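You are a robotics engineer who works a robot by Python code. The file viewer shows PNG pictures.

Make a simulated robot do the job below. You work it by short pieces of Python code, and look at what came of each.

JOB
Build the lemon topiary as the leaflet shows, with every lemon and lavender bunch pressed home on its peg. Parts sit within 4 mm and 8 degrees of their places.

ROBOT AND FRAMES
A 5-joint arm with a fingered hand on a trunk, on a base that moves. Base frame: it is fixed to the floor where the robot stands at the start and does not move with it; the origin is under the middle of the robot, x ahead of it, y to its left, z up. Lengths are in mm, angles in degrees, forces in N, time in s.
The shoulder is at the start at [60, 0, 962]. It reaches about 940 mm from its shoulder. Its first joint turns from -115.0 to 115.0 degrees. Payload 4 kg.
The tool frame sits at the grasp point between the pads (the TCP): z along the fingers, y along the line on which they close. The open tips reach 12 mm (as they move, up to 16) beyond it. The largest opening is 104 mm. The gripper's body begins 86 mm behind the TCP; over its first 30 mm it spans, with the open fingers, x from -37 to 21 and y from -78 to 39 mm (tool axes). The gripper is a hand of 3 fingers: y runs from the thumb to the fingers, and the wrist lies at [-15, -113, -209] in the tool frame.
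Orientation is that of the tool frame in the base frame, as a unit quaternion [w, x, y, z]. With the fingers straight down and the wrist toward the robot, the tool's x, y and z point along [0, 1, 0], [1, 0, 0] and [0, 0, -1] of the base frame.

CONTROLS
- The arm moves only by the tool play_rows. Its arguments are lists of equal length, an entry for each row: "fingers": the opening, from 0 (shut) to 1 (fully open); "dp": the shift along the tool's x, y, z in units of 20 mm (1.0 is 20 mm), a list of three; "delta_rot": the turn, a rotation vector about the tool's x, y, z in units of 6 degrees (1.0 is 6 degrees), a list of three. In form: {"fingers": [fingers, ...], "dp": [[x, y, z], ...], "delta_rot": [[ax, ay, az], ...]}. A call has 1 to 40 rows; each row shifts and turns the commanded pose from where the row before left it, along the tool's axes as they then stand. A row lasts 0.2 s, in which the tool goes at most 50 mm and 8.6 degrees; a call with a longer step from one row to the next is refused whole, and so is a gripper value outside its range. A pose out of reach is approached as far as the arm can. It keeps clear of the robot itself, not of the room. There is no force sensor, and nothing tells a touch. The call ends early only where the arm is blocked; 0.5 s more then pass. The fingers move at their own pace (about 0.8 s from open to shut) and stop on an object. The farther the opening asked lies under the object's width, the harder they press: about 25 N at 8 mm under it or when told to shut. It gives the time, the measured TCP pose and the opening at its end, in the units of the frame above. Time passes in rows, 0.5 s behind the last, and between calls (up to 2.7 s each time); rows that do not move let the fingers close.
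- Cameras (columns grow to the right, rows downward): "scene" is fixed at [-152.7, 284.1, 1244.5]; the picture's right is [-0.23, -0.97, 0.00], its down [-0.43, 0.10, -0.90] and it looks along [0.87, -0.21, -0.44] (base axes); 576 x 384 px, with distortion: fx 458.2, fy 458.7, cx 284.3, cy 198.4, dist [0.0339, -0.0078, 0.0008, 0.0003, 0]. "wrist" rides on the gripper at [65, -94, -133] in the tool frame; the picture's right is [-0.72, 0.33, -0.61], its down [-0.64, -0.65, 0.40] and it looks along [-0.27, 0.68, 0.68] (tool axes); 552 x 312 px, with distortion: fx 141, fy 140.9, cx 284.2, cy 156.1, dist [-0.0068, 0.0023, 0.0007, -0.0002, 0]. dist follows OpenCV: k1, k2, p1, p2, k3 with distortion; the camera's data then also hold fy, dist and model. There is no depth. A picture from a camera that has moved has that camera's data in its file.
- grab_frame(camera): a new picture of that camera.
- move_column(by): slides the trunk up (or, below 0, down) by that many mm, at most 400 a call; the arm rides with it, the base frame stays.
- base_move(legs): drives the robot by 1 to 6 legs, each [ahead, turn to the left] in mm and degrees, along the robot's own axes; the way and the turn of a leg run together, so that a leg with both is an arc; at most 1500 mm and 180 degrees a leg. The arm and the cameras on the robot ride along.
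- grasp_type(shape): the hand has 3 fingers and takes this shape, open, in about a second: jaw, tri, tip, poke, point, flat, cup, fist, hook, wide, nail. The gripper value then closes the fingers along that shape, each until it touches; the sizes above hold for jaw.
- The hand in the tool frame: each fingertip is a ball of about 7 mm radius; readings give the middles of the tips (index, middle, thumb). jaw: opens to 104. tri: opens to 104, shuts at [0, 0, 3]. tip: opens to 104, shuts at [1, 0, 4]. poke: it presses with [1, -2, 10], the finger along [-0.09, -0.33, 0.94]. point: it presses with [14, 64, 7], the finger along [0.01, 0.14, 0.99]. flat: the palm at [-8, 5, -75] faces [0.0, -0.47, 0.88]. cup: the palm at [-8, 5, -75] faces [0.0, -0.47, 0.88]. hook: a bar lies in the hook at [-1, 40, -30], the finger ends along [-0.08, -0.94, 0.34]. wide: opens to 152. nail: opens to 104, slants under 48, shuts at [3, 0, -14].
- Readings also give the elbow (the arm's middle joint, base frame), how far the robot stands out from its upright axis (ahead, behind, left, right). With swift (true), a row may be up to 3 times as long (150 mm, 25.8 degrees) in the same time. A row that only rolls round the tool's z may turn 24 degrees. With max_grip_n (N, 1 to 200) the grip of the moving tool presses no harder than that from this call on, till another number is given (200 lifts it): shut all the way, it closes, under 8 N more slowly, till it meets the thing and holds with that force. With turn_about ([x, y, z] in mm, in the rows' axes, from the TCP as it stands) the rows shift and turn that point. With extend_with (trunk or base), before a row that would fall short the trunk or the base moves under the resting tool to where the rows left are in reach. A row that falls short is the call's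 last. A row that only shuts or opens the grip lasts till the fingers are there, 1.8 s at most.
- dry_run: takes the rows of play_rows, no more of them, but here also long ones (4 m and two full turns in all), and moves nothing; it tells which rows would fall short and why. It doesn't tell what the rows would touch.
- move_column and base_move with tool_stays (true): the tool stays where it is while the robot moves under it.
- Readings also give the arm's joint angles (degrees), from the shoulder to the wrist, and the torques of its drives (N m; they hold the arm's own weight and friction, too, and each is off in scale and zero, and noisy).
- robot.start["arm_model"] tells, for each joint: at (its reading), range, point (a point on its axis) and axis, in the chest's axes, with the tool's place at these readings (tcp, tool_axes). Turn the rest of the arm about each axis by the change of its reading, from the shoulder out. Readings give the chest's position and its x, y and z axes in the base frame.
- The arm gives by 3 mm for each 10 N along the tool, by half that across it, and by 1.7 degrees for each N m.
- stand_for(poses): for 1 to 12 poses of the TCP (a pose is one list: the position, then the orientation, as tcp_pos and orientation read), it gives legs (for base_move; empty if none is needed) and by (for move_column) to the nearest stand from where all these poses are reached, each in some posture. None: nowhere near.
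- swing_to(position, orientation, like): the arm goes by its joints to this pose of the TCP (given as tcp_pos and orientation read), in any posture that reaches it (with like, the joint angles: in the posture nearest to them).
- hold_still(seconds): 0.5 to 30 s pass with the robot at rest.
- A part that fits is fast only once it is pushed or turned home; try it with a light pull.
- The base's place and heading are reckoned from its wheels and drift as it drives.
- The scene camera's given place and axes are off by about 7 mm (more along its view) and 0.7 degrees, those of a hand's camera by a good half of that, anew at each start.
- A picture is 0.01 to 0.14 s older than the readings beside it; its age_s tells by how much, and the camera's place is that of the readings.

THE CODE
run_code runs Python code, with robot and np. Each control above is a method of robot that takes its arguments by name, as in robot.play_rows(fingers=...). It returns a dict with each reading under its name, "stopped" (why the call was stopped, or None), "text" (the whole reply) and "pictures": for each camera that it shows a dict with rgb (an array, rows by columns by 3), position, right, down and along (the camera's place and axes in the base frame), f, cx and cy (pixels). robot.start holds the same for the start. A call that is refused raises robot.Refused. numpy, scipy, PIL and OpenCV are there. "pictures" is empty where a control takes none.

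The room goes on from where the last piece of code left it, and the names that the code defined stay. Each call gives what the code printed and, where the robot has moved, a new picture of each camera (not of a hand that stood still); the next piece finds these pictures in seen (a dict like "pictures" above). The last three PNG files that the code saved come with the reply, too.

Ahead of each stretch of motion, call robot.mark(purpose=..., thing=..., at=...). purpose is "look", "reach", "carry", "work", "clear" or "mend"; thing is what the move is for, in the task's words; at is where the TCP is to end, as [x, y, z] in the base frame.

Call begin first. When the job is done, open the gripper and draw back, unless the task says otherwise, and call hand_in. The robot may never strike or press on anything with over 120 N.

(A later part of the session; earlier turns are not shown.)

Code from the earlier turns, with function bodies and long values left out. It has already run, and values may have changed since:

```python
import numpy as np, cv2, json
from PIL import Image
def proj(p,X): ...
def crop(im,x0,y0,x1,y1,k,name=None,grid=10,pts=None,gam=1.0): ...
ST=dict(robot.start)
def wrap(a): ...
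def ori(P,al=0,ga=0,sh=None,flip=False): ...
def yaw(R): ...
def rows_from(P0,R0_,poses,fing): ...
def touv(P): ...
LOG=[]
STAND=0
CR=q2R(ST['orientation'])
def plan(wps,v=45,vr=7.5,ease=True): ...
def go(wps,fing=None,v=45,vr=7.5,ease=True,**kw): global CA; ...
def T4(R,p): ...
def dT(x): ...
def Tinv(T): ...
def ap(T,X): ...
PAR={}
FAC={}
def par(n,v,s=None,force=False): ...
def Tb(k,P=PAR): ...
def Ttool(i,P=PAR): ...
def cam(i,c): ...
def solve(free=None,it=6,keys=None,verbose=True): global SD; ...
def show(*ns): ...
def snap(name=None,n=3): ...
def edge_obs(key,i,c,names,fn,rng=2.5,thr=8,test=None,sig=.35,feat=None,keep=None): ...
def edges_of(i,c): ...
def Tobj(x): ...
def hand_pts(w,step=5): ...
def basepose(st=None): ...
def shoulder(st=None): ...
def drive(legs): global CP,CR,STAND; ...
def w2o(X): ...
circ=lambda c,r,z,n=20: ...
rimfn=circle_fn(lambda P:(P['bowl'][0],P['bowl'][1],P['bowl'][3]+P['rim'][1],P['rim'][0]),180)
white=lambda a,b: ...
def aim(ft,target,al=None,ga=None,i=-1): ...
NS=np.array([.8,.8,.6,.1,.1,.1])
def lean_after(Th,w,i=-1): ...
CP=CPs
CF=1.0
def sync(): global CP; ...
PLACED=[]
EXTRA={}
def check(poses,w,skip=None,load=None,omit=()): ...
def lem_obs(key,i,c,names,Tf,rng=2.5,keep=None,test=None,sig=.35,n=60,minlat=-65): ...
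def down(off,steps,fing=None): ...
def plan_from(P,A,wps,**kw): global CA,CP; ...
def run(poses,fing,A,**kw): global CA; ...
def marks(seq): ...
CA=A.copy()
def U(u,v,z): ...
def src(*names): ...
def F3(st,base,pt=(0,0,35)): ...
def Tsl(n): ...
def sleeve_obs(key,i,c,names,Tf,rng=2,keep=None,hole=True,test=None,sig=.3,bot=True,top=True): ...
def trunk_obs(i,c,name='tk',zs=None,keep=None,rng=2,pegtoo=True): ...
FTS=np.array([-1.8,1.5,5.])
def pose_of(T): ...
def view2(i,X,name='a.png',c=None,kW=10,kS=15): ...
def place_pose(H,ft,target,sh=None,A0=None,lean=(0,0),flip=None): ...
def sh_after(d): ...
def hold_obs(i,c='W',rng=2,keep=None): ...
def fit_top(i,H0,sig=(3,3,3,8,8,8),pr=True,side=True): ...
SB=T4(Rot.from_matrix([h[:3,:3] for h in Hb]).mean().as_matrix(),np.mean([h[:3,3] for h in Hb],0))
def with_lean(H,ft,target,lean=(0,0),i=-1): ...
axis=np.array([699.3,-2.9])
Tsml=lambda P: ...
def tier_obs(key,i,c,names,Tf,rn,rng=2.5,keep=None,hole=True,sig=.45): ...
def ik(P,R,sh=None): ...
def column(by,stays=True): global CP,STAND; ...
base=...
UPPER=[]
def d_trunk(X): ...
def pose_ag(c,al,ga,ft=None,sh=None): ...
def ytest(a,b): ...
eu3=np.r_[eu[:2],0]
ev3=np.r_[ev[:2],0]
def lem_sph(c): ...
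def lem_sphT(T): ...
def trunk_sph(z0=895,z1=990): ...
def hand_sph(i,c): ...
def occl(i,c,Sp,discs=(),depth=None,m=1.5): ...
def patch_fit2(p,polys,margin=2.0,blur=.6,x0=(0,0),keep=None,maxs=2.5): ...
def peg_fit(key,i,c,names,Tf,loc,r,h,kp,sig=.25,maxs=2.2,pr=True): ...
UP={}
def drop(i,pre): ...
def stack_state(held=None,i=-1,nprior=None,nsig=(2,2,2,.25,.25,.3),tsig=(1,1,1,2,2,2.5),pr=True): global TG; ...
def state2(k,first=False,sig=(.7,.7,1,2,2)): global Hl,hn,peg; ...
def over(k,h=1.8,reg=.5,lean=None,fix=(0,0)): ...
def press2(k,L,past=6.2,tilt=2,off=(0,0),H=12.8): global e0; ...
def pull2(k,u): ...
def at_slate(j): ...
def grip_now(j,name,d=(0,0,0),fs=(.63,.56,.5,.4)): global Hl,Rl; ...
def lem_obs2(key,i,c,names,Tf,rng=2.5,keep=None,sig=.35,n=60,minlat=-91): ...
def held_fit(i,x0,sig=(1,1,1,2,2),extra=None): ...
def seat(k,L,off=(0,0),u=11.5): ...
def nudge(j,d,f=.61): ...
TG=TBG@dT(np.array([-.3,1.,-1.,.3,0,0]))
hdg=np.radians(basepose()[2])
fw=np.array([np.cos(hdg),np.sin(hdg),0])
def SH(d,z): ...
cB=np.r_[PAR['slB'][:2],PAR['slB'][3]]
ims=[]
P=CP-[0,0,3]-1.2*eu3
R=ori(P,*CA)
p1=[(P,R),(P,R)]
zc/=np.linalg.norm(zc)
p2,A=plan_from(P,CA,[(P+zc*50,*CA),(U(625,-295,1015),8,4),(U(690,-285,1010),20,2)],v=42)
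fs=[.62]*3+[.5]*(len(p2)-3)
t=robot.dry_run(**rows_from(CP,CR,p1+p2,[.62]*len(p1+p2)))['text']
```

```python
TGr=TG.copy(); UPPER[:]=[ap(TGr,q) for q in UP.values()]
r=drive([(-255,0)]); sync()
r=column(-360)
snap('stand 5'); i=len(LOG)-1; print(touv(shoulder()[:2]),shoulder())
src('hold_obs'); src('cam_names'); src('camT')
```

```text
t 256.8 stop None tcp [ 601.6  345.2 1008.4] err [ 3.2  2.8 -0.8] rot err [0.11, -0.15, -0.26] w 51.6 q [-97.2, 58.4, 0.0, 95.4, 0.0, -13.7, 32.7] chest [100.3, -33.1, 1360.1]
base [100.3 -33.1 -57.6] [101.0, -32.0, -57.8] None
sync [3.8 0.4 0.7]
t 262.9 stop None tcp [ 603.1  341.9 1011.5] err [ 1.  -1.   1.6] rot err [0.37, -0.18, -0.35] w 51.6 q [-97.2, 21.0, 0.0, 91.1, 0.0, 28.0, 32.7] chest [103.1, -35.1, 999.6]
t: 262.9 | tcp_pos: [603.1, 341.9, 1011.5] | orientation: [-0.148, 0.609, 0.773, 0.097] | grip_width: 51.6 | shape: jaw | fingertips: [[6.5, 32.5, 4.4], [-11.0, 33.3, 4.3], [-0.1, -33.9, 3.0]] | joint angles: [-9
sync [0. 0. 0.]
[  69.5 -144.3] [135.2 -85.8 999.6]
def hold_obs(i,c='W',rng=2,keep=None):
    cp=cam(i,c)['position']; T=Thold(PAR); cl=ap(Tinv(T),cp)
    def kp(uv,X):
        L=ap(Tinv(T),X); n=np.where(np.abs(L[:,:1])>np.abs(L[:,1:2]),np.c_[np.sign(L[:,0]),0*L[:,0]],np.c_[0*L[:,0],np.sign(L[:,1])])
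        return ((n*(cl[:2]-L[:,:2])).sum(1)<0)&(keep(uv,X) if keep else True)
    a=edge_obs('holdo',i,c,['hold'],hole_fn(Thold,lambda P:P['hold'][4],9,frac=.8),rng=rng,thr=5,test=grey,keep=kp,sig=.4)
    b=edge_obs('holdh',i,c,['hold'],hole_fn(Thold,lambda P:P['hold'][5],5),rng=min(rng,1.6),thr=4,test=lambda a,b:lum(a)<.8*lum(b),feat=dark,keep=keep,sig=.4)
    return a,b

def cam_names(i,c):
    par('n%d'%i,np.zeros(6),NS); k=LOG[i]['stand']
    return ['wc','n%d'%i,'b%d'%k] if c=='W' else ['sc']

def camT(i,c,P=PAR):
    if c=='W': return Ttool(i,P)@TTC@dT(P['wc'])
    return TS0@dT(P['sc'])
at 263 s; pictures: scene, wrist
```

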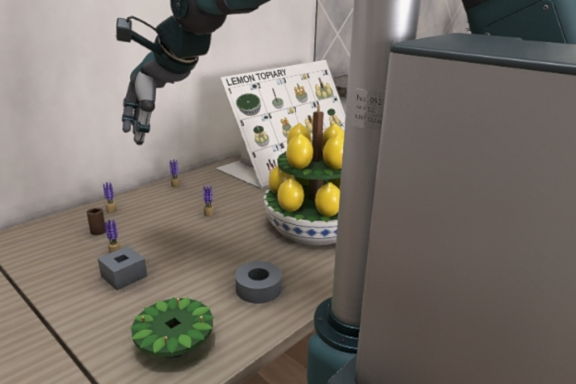

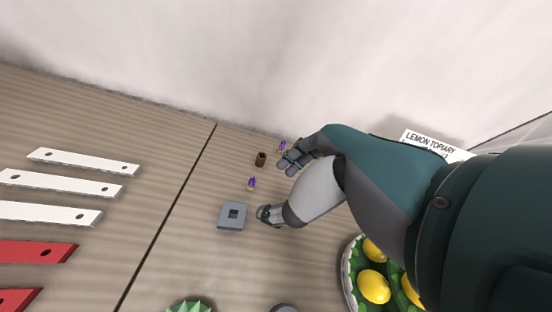

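```python
def locate_gen(i,free=(),prior=None,sig=(1,1,1,.12,.12,.12),rng0=5,held=None,use=('slB','sml','hold','rim','pl','up'),pr=True):
    i=i%len(LOG); n='n%d'%i; par(n,np.zeros(6) if prior is None else prior,sig,force=True)
    for it in range(4):
        rg=(rng0,3,1.8,1.6)[it]; cp=cam(i,'W')['position']; Hs=[hand_sph(i,'W')]+([held(i)] if held is not None else []); ups=[lem_sph(q) for q in UPPER]; D=[(TGr,82,8)]+DISCS(i)
        kp=occl(i,'W',np.vstack(Hs),DISCS(i),m=2); kb=occl(i,'W',np.vstack(Hs+ups+[trunk_sph()]),D); o={}
        if 'slB' in use: o['sl']=sleeve_obs('slB',i,'W',['slB'],Tsl('B'),rng=rg,hole=False,keep=kp)
        if 'sml' in use: o['sml']=tier_obs('sml',i,'W',['sml'],Tsml,'smlr',rng=rg,keep=kp,hole=False)
        if 'hold' in use: o['hold']=hold_obs(i,rng=rg,keep=kp)
        if 'rim' in use: o['rim']=edge_obs('rim',i,'W',['bowl','rim'],rimfn,test=white,rng=rg,keep=lambda u,X:kb(u,X)&(((X[:,:2]-PAR['bowl'][:2])/112*(cp-X)[:,:2]).sum(1)<.05*(cp-X)[:,2]),sig=.4)
        if 'pl' in use: o['pl']=[lem_obs('pl%d'%k,i,'W',[],lambda P,c=c:T4(np.eye(3),c),keep=occl(i,'W',np.vstack(Hs+ups+[lem_sph(q) for m,q in enumerate(PLACED) if m!=k]),D,depth=np.linalg.norm(c-cp)),rng=rg,sig=.6,minlat=-45) for k,c in enumerate(PLACED)]
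        if 'up' in use: o['up']=[lem_obs('up%d'%k,i,'W',[],lambda P,c=c:T4(np.eye(3),c),keep=occl(i,'W',np.vstack(Hs+[trunk_sph()]+[lem_sph(q) for m,q in enumerate(UPPER) if m!=k]),DISCS(i),depth=np.linalg.norm(c-cp)),rng=rg,sig=.8,minlat=-45) for k,c in enumerate(UPPER)]
        solve([n]+list(free),verbose=False)
    if pr: print(o,end=' '); show(n,*free)
DISCS=lambda i:[]
print(PAR['b5'],NS,[(k,PAR['n%d'%k].round(1)) for k in (63,64,65,66,68,122)])
locate_gen(i,['b5'],prior=np.array([1.5,0,.5,0,-.1,-.25]))
crop(LOG[i]['W'],150,130,430,312,5,'a.png',pts=edges_of(i,'W'))
```

```text
[-2.8  3.7 -0. ] [0.8 0.8 0.6 0.1 0.1 0.1] [(63, array([ 0.4,  3.5, -0.1, -0.1, -0. , -0. ])), (64, array([-0.9,  2.4, -0.3, -0.2,  0. ,  0.1])), (65, array([-0.7,  2.8, -0.2, -0.1, -0. ,  0.1])), (66, array([0., 0., 0., 0., 0., 0.])), (68, array([ 1.5, -2.4, -0.3,  0.1,  0. , -0.1])), (122, array([ 1.6,  0. ,  1. ,  0.1, -0.1, -0.3]))]
{'sl': (30, 0), 'sml': (16, 0), 'hold': (27, 20), 'rim': 0, 'pl': [0, 30, 0, 0, 0, 0], 'up': [0, 0, 0, 0]} n123 [1.25, 0.02, 1.17, -0.07, -0.13, -0.28] +- [0.94, 1.0, 0.47, 0.1, 0.09, 0.12]
b5 [-3.11, 1.28, -0.12] +- [1.3, 1.11, 0.13]
at 263 s; pictures: a.png
```

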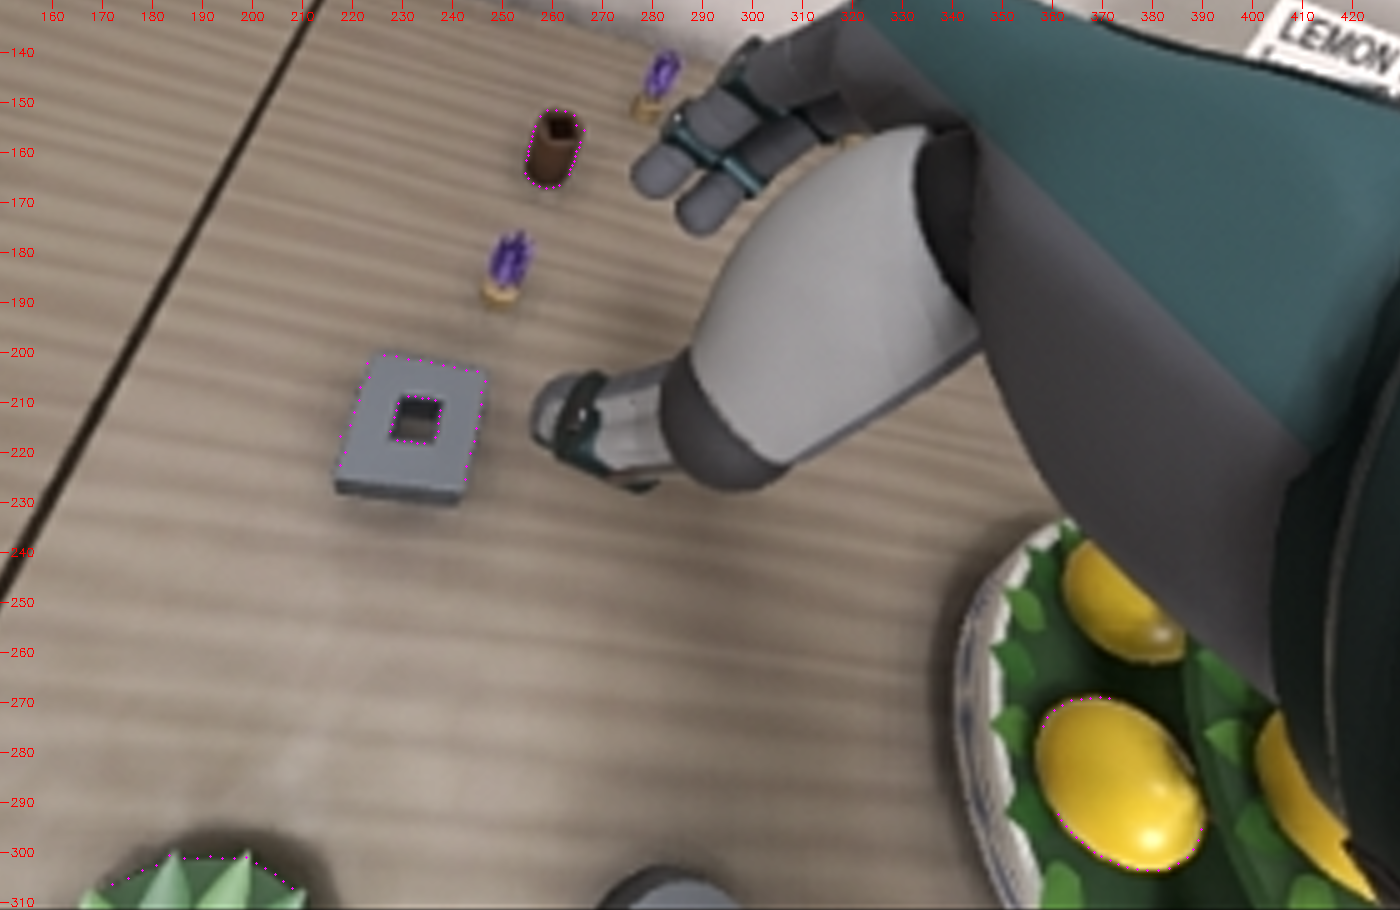

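```python
al,ga=32,0; NB=np.array([.5,1.5,.3])
G,Rg=pose_ag(cB-[0,0,12],al,ga,ft=FTS+NB); print(G,ik(G,Rg))
zb=-(Rg[:,2]+[0,0,-1]); zb/=np.linalg.norm(zb)
wps=[(G+zb*120-20*eu3,30,0),(G+zb*45,al,ga),(G,al,ga)]
ps,A=plan(wps,v=40); print(len(ps),check(ps,52)); t=robot.dry_run(**rows_from(CP,CR,ps,[.5]*len(ps)))['text']; print(t[:150])
if t.startswith('every'):
    robot.mark(purpose='reach',thing='second sleeve',at=G.tolist()); r=go(wps,.5,v=40); snap('around sleeve B'); i=len(LOG)-1
    locate_gen(i,prior=PAR['n%d'%(i-1)].copy(),sig=(2,2,2,.2,.2,.2),use=('slB','hold'))
    H0=Tinv(Ttool(i))@Tsl('B')(PAR); print('grasp point in tool',ap(H0,[0,0,-12]))
    crop(LOG[i]['W'],200,120,360,260,7,'a.png',pts=edges_of(i,'W'),gam=.7)
```

```text
[775.3 455.5 780.1] {'q1': 95, 'q2': 73, 'q4': 42, 'q6': 18, 'r': 674, 'd': 675}
10 {'table': 25, 'lavC': 23, 'lavD': 26, 'slB': 7}
every row is in reach
fingertips at the last pose, as now bent (base frame): [[809.0, 465.0, 781.0], [809.0, 450.0, 772.0], [742.0, 456.0, 778.0]]
t 265.2 stop None tcp [775.6 455.4 781. ] err [ 0.3 -0.1  0.9] rot err [0.35, 0.21, -0.39] w 51.6 q [-95.4, 72.8, 0.0, 42.0, 0.0, 17.8, 46.5] chest [103.2, -34.9, 999.7]
{'sl': (14, 0), 'hold': (0, 0)} n124 [0.33, -1.41, 2.87, -0.06, -0.12, -0.27] +- [0.35, 0.77, 0.94, 0.2, 0.19, 0.2]
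grasp point in tool [-1.4  3.9  4.2]
at 265 s; pictures: scene, wrist, a.png
```

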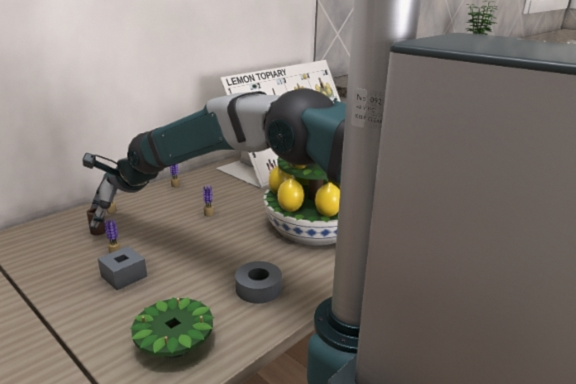

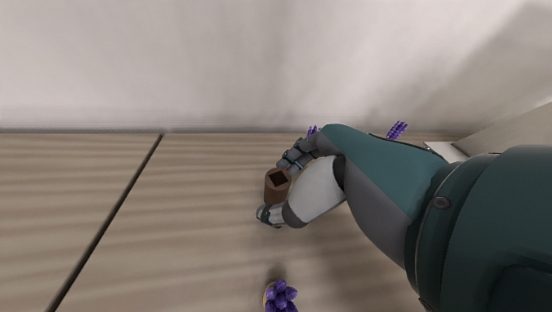

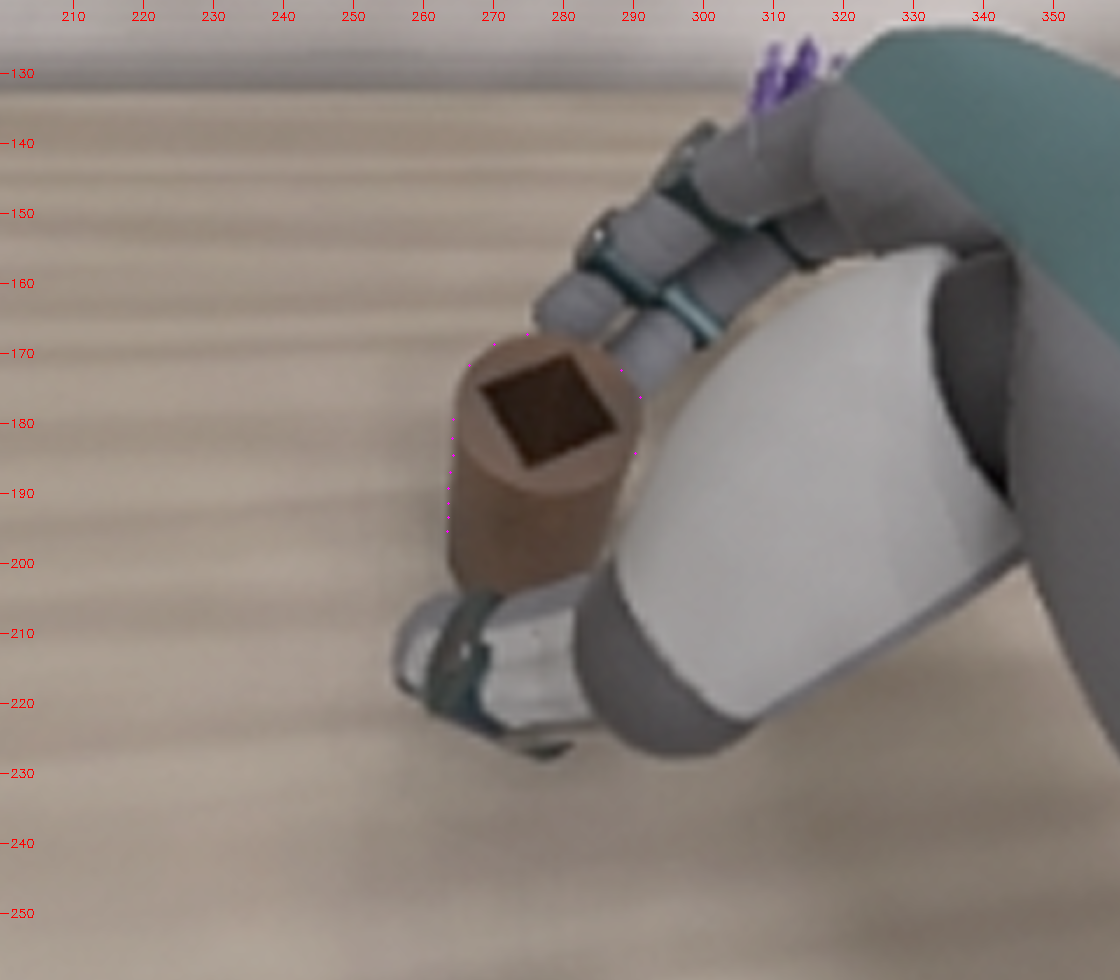

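```python
i=len(LOG)-1
for k in (64,65):
    Hk=Tinv(Ttool(k))@Tsl('A')(PAR); Hf=fit_top(k,Hk,sig=(3,3,.7,.3,.3,4)); print('   A: model',ap(Hk,[0,0,-14]),'fit',ap(Hf@SB,[0,0,-14]),ap(Hf,[0,0,-14]))
par('n%d'%i,PAR['n%d'%(i-1)].copy(),[2,2,2,.2,.2,.2],force=True); drop(i,'sl'); H0=Tinv(Ttool(i))@Tsl('B')(PAR)
Hf=fit_top(i,H0,sig=(3,3,.7,.3,.3,4)); print('model',ap(H0,[0,0,-12]),'fit',ap(Hf@SB,[0,0,-12]),ap(Hf,[0,0,-12]),pose_of(Ttool(i)@Hf@SB))
crop(LOG[i]['W'],245,150,315,220,12,'a.png',pts=fit_top.e,gam=.7)
```

```text
64 36 26 in tool [ 6.2  0.6 -8.8] axis [ 30.4  -0.1 -48.5] sd [0.2 0.2 0.3 0.2 0.3 0.4] {'top': array([764.1, 335.4, 788.9]), 'lean': array([-0.1, -0.2]), 'yaw': 64.6}
   A: model [-1.8  1.3  4.5] fit [-1.8  1.2  4.3] [-1.2  0.6  3.1]
65 36 23 in tool [ 5.4  0.4 -9.4] axis [ 29.9  -0.1 -48.9] sd [0.2 0.2 0.3 0.2 0.3 0.4] {'top': array([764.7, 334.4, 789.2]), 'lean': array([ 0. , -0.7]), 'yaw': 65.0}
   A: model [-1.9  0.8  4.8] fit [-2.5  1.   3.8] [-1.9  0.4  2.6]
124 36 30 in tool [ 5.   3.8 -5.8] axis [ 30.6  -0.4 -48.5] sd [0.2 0.1 0.3 0.2 0.2 0.4] {'top': array([777.4, 458.4, 788.8]), 'lean': array([-0.4,  0. ]), 'yaw': 52.0}
model [-2.3  2.5  5.9] fit [-2.   4.5  5.6] [-1.4  3.9  4.3] {'top': array([778.2, 458.7, 787.4]), 'lean': array([0.4, 0.5]), 'yaw': 52.7}
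at 265 s; pictures: a.png
```

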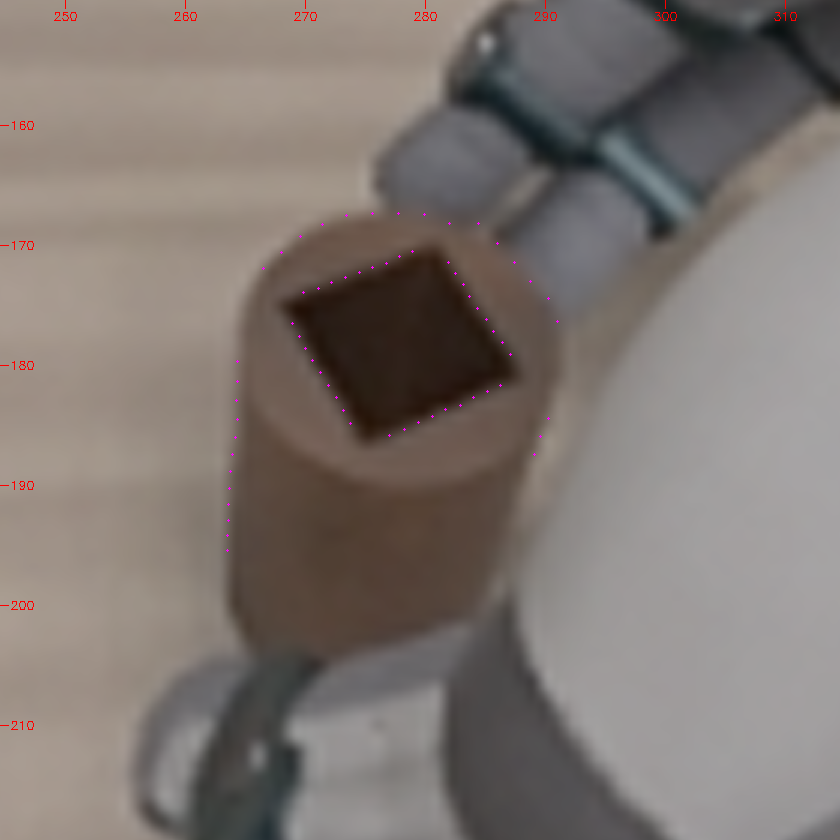

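```python
P=CP+CR@np.array([-.1,2.9,.3]); Pm=(P+CP)/2
run([(Pm,ori(Pm,*CA)),(P,ori(P,*CA))],[.5,.4],CA); snap('sleeve B near'); i=len(LOG)-1; par('n%d'%i,PAR['n%d'%(i-1)].copy(),[2,2,2,.2,.2,.2],force=True)
Hf=fit_top(i,Tinv(Ttool(i))@Ttool(i-1)@Hf,sig=(3,3,.7,.3,.3,4)); x=ap(Hf@SB,[0,0,-12]); print(x)
if np.abs(x[:2]-[-1.8,1.2]).max()<1.6:
    P=CP+CR@np.r_[(x[:2]-[-1.8,1.2])*.6,0]; r=run([(P,ori(P,*CA))]*3,[.34,.28,.2],CA); print(r['fingertips']); snap('sleeve B gripped'); i=len(LOG)-1; par('n%d'%i,PAR['n%d'%(i-1)].copy(),[2,2,2,.2,.2,.2],force=True)
    Hf=fit_top(i,Tinv(Ttool(i))@Ttool(i-1)@Hf,sig=(3,3,1,3,3,4)); print(ap(Hf@SB,[0,0,-12]),pose_of(Ttool(i)@Hf@SB))
crop(LOG[i]['W'],245,150,315,220,12,'a.png',pts=fit_top.e,gam=.7)
```

```text
t 266.2 stop None tcp [778.  455.4 781.2] err [-0.2 -0.3  1.4] rot err [0.35, 0.21, -0.28] w 36.9 q [-95.2, 73.5, 0.0, 40.7, 0.0, 18.4, 46.4] chest [103.1, -35.0, 999.7]
125 36 27 in tool [ 6.1  0.2 -7. ] axis [ 30.4  -0.5 -48.6] sd [0.2 0.1 0.3 0.2 0.3 0.4] {'top': array([776.1, 458.9, 789.7]), 'lean': array([-0.5, -0.2]), 'yaw': 52.5}
[-0.8  1.   4.4]
t 268.2 stop None tcp [778.2 454.4 782.5] err [ 0.1 -1.8  2.4] rot err [0.35, 0.21, -0.31] w 26.6 q [-95.3, 73.8, 0.0, 40.0, 0.0, 18.7, 46.5] chest [103.1, -35.0, 999.7]
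[[6.1, 21.2, 4.5], [-10.5, 21.2, 3.1], [-0.1, -19.3, 2.9]]
126 36 23 in tool [ 4.6  0.7 -7.1] axis [ 29.5  -1.  -49.1] sd [0.3 0.2 0.5 0.4 0.6 0.4] {'top': array([776.8, 457.7, 790.3]), 'lean': array([-1. , -1.3]), 'yaw': 54.7}
[-2.1  1.5  4.5] {'top': array([777.6, 458. , 789. ]), 'lean': array([-0.3, -0.8]), 'yaw': 55.5}
at 268 s; pictures: scene, wrist, a.png
```

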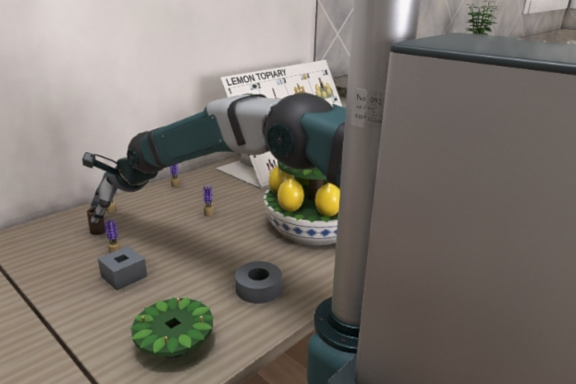

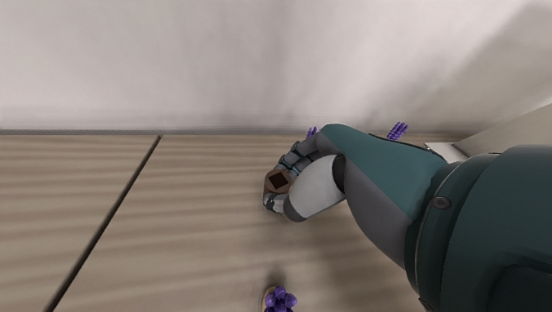

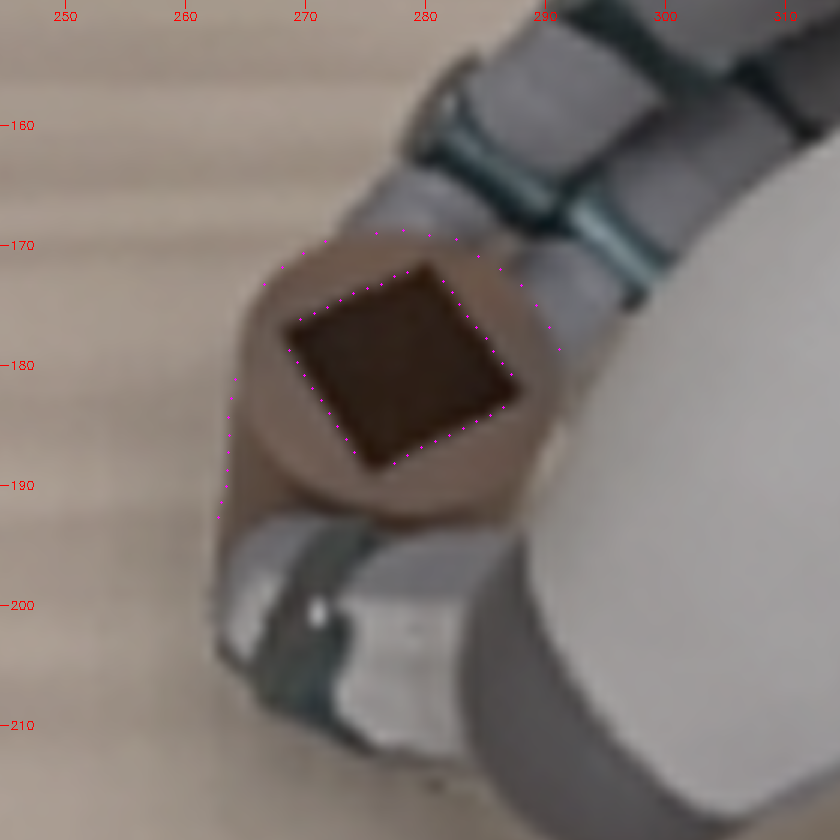

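```python
HS=Hf@SB
for d in (0,40,80,120,160): print(d,place_pose(HS,[0,0,-50],np.r_[axis,1020],sh_after(d)))
print(PAR['tk'])
for k in (65,66,67,68,69): 
    Hk=fit_top(k,Tinv(Ttool(65))@Tsl('A')(PAR),sig=(3,3,2,6,6,6),pr=False)@SB; print(k,LOG[k]['st']['t'],ap(Hk,[0,0,-14]),np.degrees(Hk[:3,2]).round(1),place_pose(Hk,[0,0,-50],np.r_[axis,1020]))
```

```text
0 ((array([ 700.8,   -3.9, 1062.9]), np.float64(31.462345776564156), np.float64(0.2812566035844488)), np.float64(22.79770798392979))
40 ((array([ 700.8,   -4. , 1062.9]), np.float64(31.462345776564174), np.float64(0.28125660358359345)), np.float64(26.451803002439963))
80 ((array([ 700.8,   -4.1, 1062.9]), np.float64(31.462345776564185), np.float64(0.2812566035828362)), np.float64(30.309743667543188))
120 ((array([ 700.8,   -4.2, 1062.9]), np.float64(31.462345776564195), np.float64(0.2812566035822117)), np.float64(34.34998540835984))
160 ((array([ 700.8,   -4.3, 1062.9]), np.float64(31.4623457765642), np.float64(0.28125660358174903)), np.float64(38.54179166600535))
[700.8  -1.7 995.9  -0.4   0.7  32.4]
65 139.0 [-2.5  1.7  4.5] [ 29.4  -0.5 -49.2] ((array([ 700.9,   -3.5, 1061.1]), np.float64(30.91098689089048), np.float64(0.4791409198640181)), np.float64(24.843438924006897))
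66 140.9 [-2.   1.2  4.3] [ 28.    0.7 -50. ] ((array([ 701.1,   -3.9, 1060.7]), np.float64(29.208977171394558), np.float64(-0.6842310861720714)), np.float64(27.012897401107313))
67 142.0 [-1.9  1.   4.4] [ 26.4   0.5 -50.8] ((array([ 701.3,   -4. , 1060.8]), np.float64(27.459098134896557), np.float64(-0.4554180748238469)), np.float64(28.131934937875066))
68 144.7 [-1.9  1.6  4.7] [ 26.4   0.4 -50.9] ((array([ 700.8,   -3.9, 1061.1]), np.float64(27.412587880370715), np.float64(-0.40741930721164377)), np.float64(28.824619870791327))
69 146.5 [-1.9  1.1  4.4] [ 25.6   0.2 -51.2] ((array([ 701.3,   -4. , 1060.8]), np.float64(26.560689523289863), np.float64(-0.19251186842161003)), np.float64(28.78307163403293))
at 268 s; pictures: none, as the robot has not moved
```

```python
def slv_load(H): return np.array([np.r_[ap(H,[0,0,z]),16.5] for z in (-10,-25,-38)])
wps=[(CP+[0,0,45]-5*eu3,*CA),(U(830,-70,930),31,0),(U(690,-220,1050),29,0),(U(590,-314,1072),28,0)]
ps,A=plan(wps,v=42); print(len(ps),check(ps,30,load=slv_load(HS),omit=('slB',))); t=robot.dry_run(**rows_from(CP,CR,ps,[CF]*len(ps)))['text']; print(t[:150])
if t.startswith('every'):
    robot.mark(purpose='carry',thing='second sleeve',at=w2o(np.r_[axis,960]).tolist()); r=go(wps,v=42); print(r['fingertips']); snap('sleeve B by trunk'); i=len(LOG)-1
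    Hf=fit_top(i,Hf,sig=(2,2,2,5,5,6)); HS=Hf@SB; print(ap(HS,[0,0,-12]))
    for d in (0,30,60,90): print(d,place_pose(HS,[0,0,-50],np.r_[axis,1020],sh_after(d)))
    crop(LOG[i]['W'],245,150,315,220,12,'a.png',pts=fit_top.e,gam=.7)
```

```text
15 {'trunk': 53, '*trunk': 44, 'table': 46, '*table': 15, 'lavC': 37, '*lavC': 56, 'lavD': 31}
every row is in reach
fingertips at the last pose, as now bent (base frame): [[691.0, 42.0, 1069.0], [685.0, 28.0, 1062.0], [651.0, 51.0, 1068.0]]
t 272.3 stop None tcp [ 666.9   42.1 1070.3] err [-2.9 -1.8 -1.7] rot err [-0.0, -0.17, -0.31] w 26.5 q [-67.4, 1.4, 0.0, 109.2, 0.0, 24.0, 41.5] chest [103.0, -35.1, 999.7]
[[6.1, 21.2, 4.5], [-10.8, 20.4, 2.7], [-0.1, -19.3, 2.9]]
127 36 25 in tool [ 3.8  0.9 -7.2] axis [ 28.1  -0.3 -49.9] sd [0.3 0.3 0.6 0.4 0.7 0.4] {'top': array([ 665.3,   41.5, 1079. ]), 'lean': array([0. , 1.3]), 'yaw': 29.3}
[-2.6  1.5  4.5]
0 ((array([ 701.1,   -3.4, 1063.2]), np.float64(29.82533504242788), np.float64(-0.43047610423593974)), np.float64(23.831569568568227))
30 ((array([ 701. ,   -3.4, 1063.2]), np.float64(29.825335042427874), np.float64(-0.4304761042359415)), np.float64(26.554320288385593))
60 ((array([ 701. ,   -3.5, 1063.2]), np.float64(29.825335042427874), np.float64(-0.4304761042359409)), np.float64(29.393874612757628))
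90 ((array([ 701. ,   -3.6, 1063.2]), np.float64(29.825335042427866), np.float64(-0.43047610423594246)), np.float64(32.34254787325053))
at 272 s; pictures: scene, wrist, a.png
```

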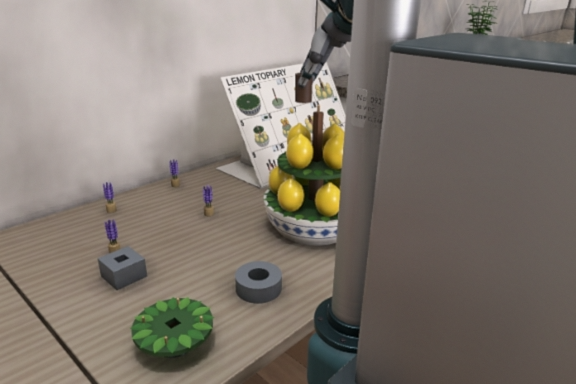

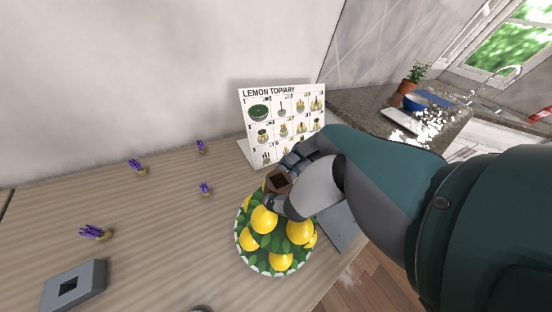

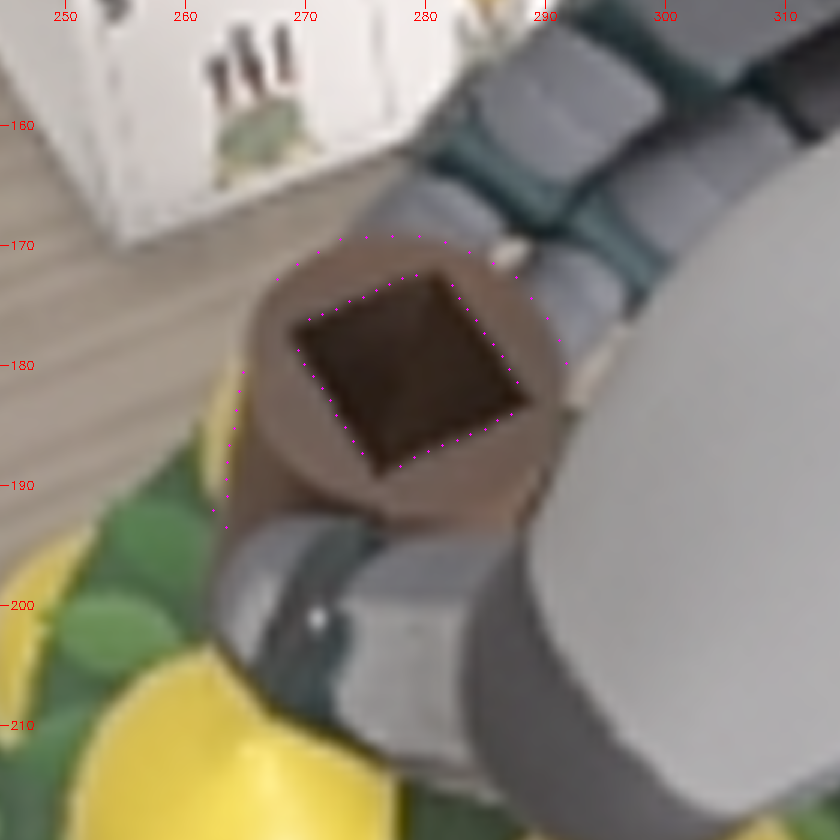

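```python
locate_gen(i,prior=np.array([1.5,0,.5,0,-.1,-.25]),sig=(2,2,2,.2,.2,.2),use=('hold','rim','pl','up'),held=lambda i:slv_load(Ttool(i)@HS))
r=drive([(68,0)]); sync(); snap('stand 6'); i=len(LOG)-1
Hf=fit_top(i,Hf,sig=(1,1,1,3,3,4)); HS=Hf@SB
locate_gen(i,['b6'],prior=PAR['n%d'%(i-1)].copy(),sig=(.7,.7,.7,.12,.12,.12),use=('hold','rim','pl','up'),held=lambda i:slv_load(Ttool(i)@HS))
T=Ttool(i)@HS; print(pose_of(T),'bottom',ap(T,[0,0,-50]),place_pose(HS,[0,0,-50],np.r_[axis,1020]))
def sl_pts(T): return ap(T,np.vstack([circ([0,0],15.7,0,24),circ([0,0],15.7,-49.7,24)]))
def tk_pts(): 
    T=Tobj(PAR['tk']); return ap(T,np.array([[sx*7.5,sy*7.5,z] for sx in(-1,1) for sy in(-1,1) for z in (0,-15,-30)]+[[0,0,0],[0,0,16]]))
view2(i,np.vstack([sl_pts(T),tk_pts()]),c=np.r_[axis,1020],kW=7,kS=12)
```

```text
{'hold': (16, 20), 'rim': 38, 'pl': [0, 32, 0, 16, 32, 19], 'up': [26, 0, 0, 45]} n127 [0.49, 0.7, -0.51, -0.01, -0.06, -0.26] +- [0.47, 0.54, 0.42, 0.1, 0.07, 0.08]
t 273.7 stop None tcp [ 703.9  -16.  1072.1] err [-3.7 -3.5 -1.1] rot err [0.07, -0.13, -0.31] w 26.4 q [-67.4, 1.4, 0.0, 109.2, 0.0, 24.0, 41.5] chest [140.9, -92.6, 1000.9]
base [140.9 -92.6 -57.5] [139.0, -93.5, -57.7] None
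sync [-3.3 -2.9 -2.8]
128 36 26 in tool [ 3.8  0.5 -6.9] axis [ 27.2  -1.9 -50.4] sd [0.2 0.2 0.5 0.4 0.6 0.4] {'top': array([ 701.9,  -15.4, 1080. ]), 'lean': array([-1.8,  1. ]), 'yaw': 30.8}
{'hold': (5, 0), 'rim': 55, 'pl': [0, 23, 0, 0, 28, 22], 'up': [55, 51, 15, 57]} n128 [0.18, 0.7, 0.07, -0.09, -0.01, -0.3] +- [0.64, 0.7, 0.47, 0.09, 0.07, 0.11]
b6 [-3.7, 1.43, -0.02] +- [0.77, 0.75, 0.14]
{'top': array([ 702.9,  -15.3, 1078.7]), 'lean': array([-1.1,  1.2]), 'yaw': 31.8} bottom [ 703.9  -16.4 1028.7] ((array([ 701.5,   -4. , 1063.5]), np.float64(28.820336573562084), np.float64(1.1964616591664823)), np.float64(31.489341511874294))
at 274 s; pictures: scene, wrist, a.png
```

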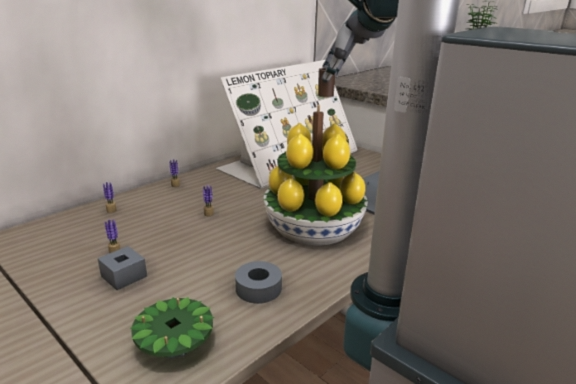

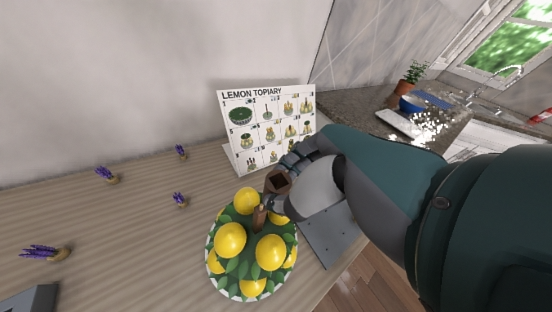

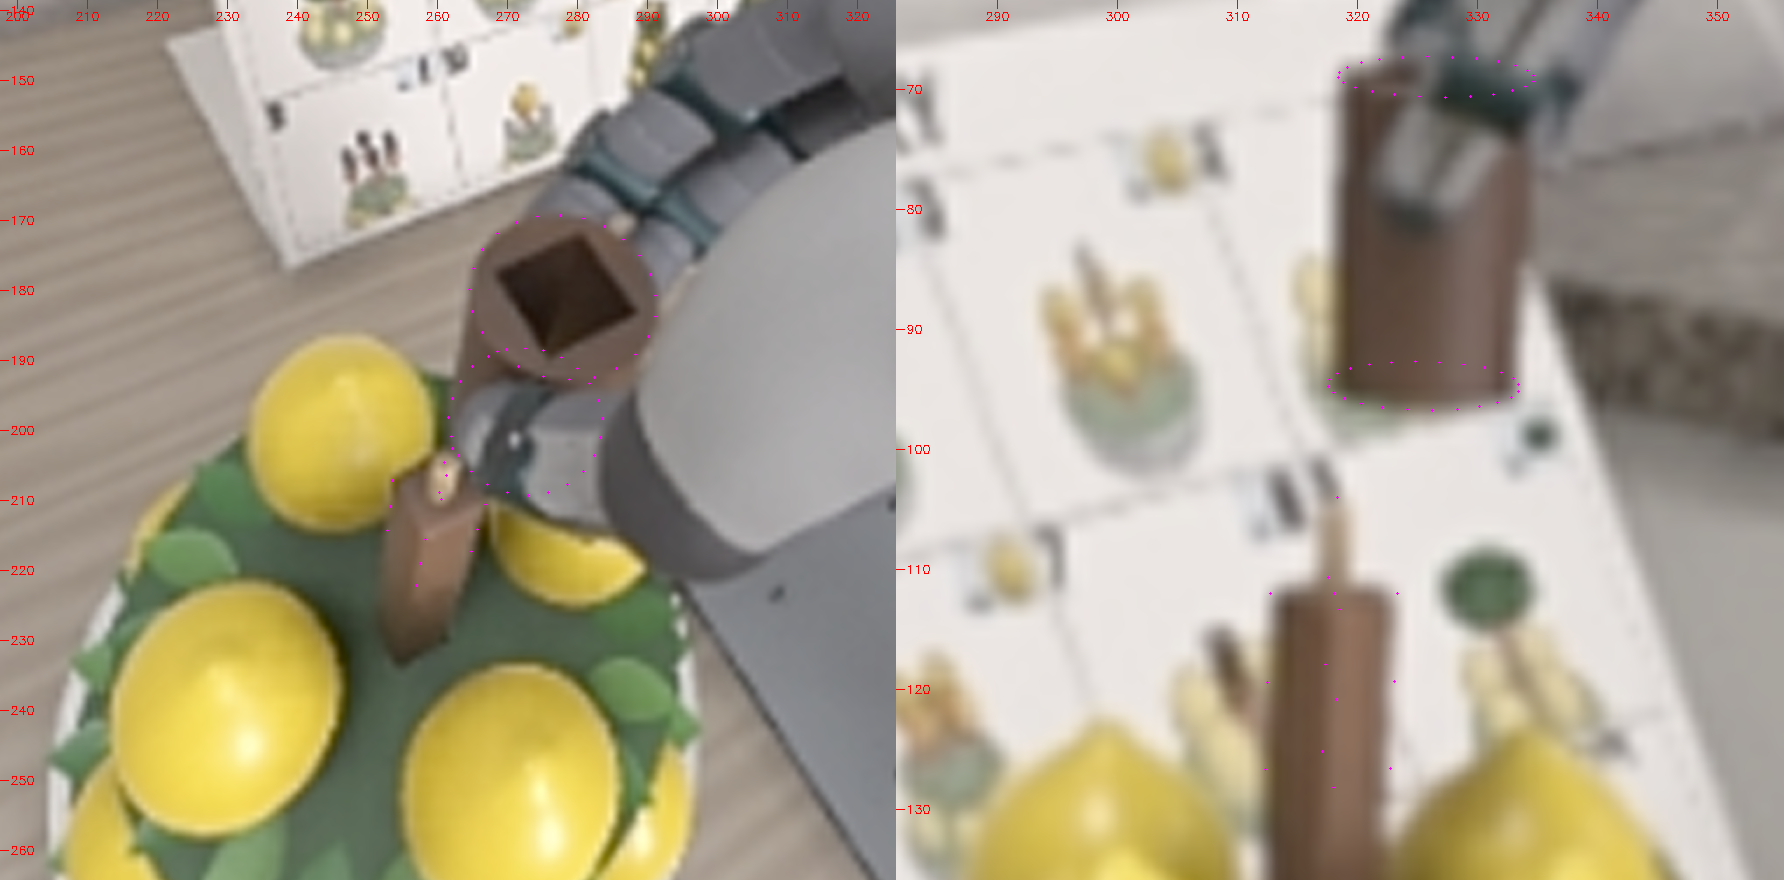

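```python
def trunk_fit(i,extra=None,zs=np.linspace(-75,-4,14),cams='WS',peg=True):
    i=i%len(LOG)
    for k in list(FAC):
        if k[0] in('tk','tkp'): FAC.pop(k)
    par('tk',PAR['tk'].copy(),[1.5,1.5,.1,.7,.7,1],force=True)
    for it in range(3):
        o=[]
        for c in cams:
            Sp=np.vstack([hand_sph(i,c)]+[lem_sph(q) for q in UPPER]+([extra] if extra is not None else [])); o.append(trunk_obs(i,c,zs=zs,keep=occl(i,c,Sp,m=.5),rng=2 if it==0 else 1.4,pegtoo=peg))
        solve(['tk'],verbose=False)
    print(o,end=' '); show('tk')
trunk_fit(i,slv_load(Ttool(i)@HS))
ft=ap(HS,[0,0,-49.7]); tk=PAR['tk'][:3].copy()
w,ln=with_lean(HS,ft,tk+[0,0,4],(0,0)); w=aim(ft,tk+[0,0,4],w[1],.5*(w[2]+CA[1])); print(w,CP,CA,lean_after(HS,w))
```

```text
[(27, 0), (21, 9)] tk [701.37, -1.63, 995.89, -0.43, 0.8, 32.51] +- [0.79, 0.24, 0.1, 0.19, 0.39, 1.0]
(array([ 702.1,   -1.3, 1041.3]), np.float64(28.722476779535647), np.float64(0.7559454821517407)) [ 704.3  -15.4 1070.4] [28.  0.] (array([-0.7,  0.3]), np.float64(32.01599433612799))
at 274 s; pictures: none, as the robot has not moved
```

```python
wps=[(w[0]+[0,0,22],w[1],w[2]),(w[0]+[0,0,12],w[1],w[2]),w]
P1=w[0]+[0,0,24]; ps=[((CP+P1)/2,ori((CP+P1)/2,*w[1:]))]+[(p,ori(p,*w[1:])) for p in (P1,w[0]+[0,0,16],w[0]+[0,0,6],w[0])]
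run(ps,CF,w[1:]); snap('sleeve B over trunk')
def sl_state(name='a.png',tkfit=True):
    global Hf,HS
    i=len(LOG)-1; Hf=fit_top(i,Hf,sig=(1,1,1,2,2,3),pr=False); HS=Hf@SB
    locate_gen(i,prior=PAR['n%d'%(i-1)].copy(),sig=(1,1,1,.1,.1,.1),use=('rim','pl','up'),held=lambda i:slv_load(Ttool(i)@HS),rng0=3)
    T=Ttool(i)@HS
    # scene camera's own reading of the sleeve
    par('ss',np.zeros(6),[1,1,1,1.5,1.5,.01],force=True); Tf=lambda P:T@dT(P['ss']); kS=occl(i,'S',np.vstack([hand_sph(i,'S')]+[lem_sph(q) for q in UPPER]),m=.5)
    for it in range(3): o=sleeve_obs('ss',i,'S',['ss'],Tf,rng=1.6,keep=kS,hole=False); solve(['ss'],verbose=False)
    drop(i,'ss'); T2=Tf(PAR)
    if tkfit: trunk_fit(i,slv_load(T),peg=False)
    tk=PAR['tk'][:3]; print(pose_of(T),'\nbottom - trunk',ap(T,[0,0,-49.7])-tk,'scene',o,ap(T2,[0,0,-49.7])-tk,np.degrees(T2[:2,2]),'F',F3(ST,base,(0,0,5))[0])
    view2(i,np.vstack([sl_pts(T),tk_pts()]),c=ap(T,[0,0,-35]),kW=9,kS=15); return T,T2
base=np.array(ST['joint torques']); T,T2=sl_state()
```

```text
t 275.9 stop None tcp [ 703.9   -0.9 1041.3] err [ 1.8  0.4 -0. ] rot err [0.15, -0.06, -0.27] w 26.2 q [-68.9, 3.5, 0.0, 111.8, 0.0, 19.6, 43.1] chest [141.0, -92.8, 1000.9]
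{'rim': 57, 'pl': [0, 25, 0, 0, 28, 20], 'up': [52, 39, 0, 57]} n129 [0.55, 0.7, 0.01, -0.07, 0.01, -0.31] +- [0.27, 0.26, 0.37, 0.07, 0.07, 0.07]
[(14, 0), (19, 0)] tk [701.44, -1.73, 995.89, -0.31, 0.8, 32.5] +- [1.08, 0.39, 0.1, 0.23, 0.42, 1.0]
{'top': array([ 702.8,   -0.3, 1048.7]), 'lean': array([0.8, 0. ]), 'yaw': 30.3} 
bottom - trunk [0.7 1.4 3.1] scene (22, 0) [1.3 1.4 3.2] [ 0.2 -0. ] F [0. 0. 0.]
at 276 s; pictures: scene, wrist, a.png
```

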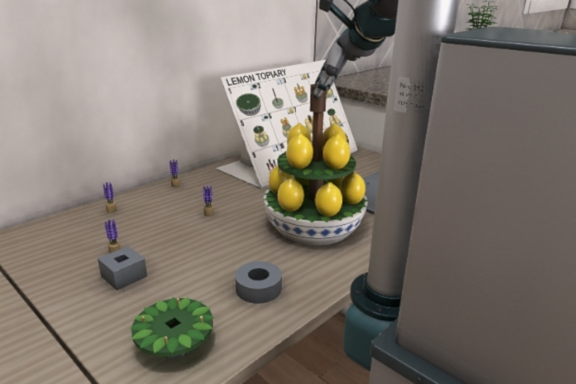

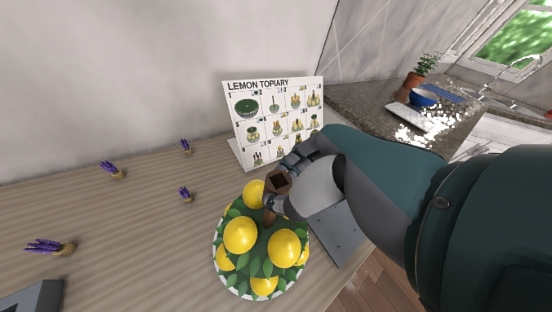

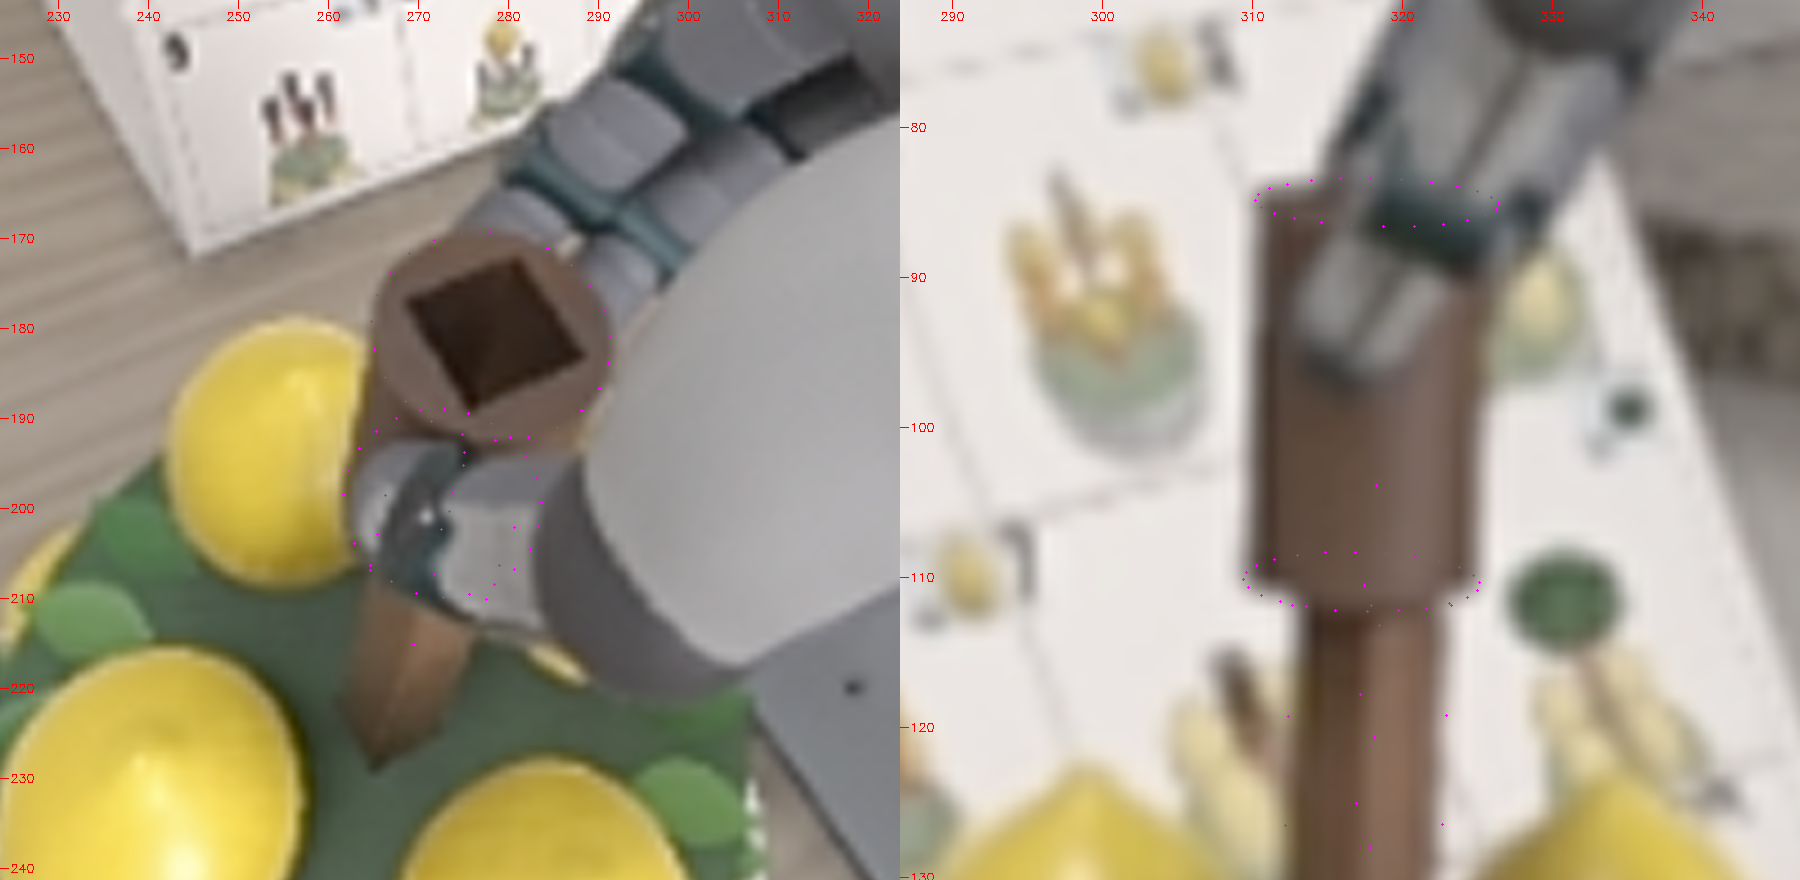

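```python
down([-1.1,-1.4],[.5,3,7,12]); snap('sleeve B entered'); T,T2=sl_state()
```

```text
t 277.1 stop None tcp [ 700.4   -0.  1029.1] err [-0.6  2.7 -0.2] rot err [0.15, -0.06, -0.17] w 26.8 q [-68.8, 3.7, 0.0, 113.7, 0.0, 17.5, 43.1] chest [141.1, -92.8, 1000.9]
{'rim': 57, 'pl': [0, 25, 0, 0, 28, 19], 'up': [54, 39, 0, 57]} n130 [-0.05, 1.49, -1.51, -0.06, -0.04, -0.31] +- [0.25, 0.24, 0.35, 0.07, 0.07, 0.07]
[(9, 0), (16, 0)] tk [702.33, -1.93, 995.89, -0.36, 0.91, 32.53] +- [1.14, 0.43, 0.1, 0.25, 0.43, 1.0]
{'top': array([ 700.3,   -1.2, 1037.5]), 'lean': array([0.2, 0.5]), 'yaw': 32.3} 
bottom - trunk [-2.3  0.3 -8.1] scene (22, 0) [-2.1  0.5 -8.6] [ 0.2 -0.1] F [-0.4 -0.6  0.3]
at 277 s; pictures: scene, wrist, a.png
```

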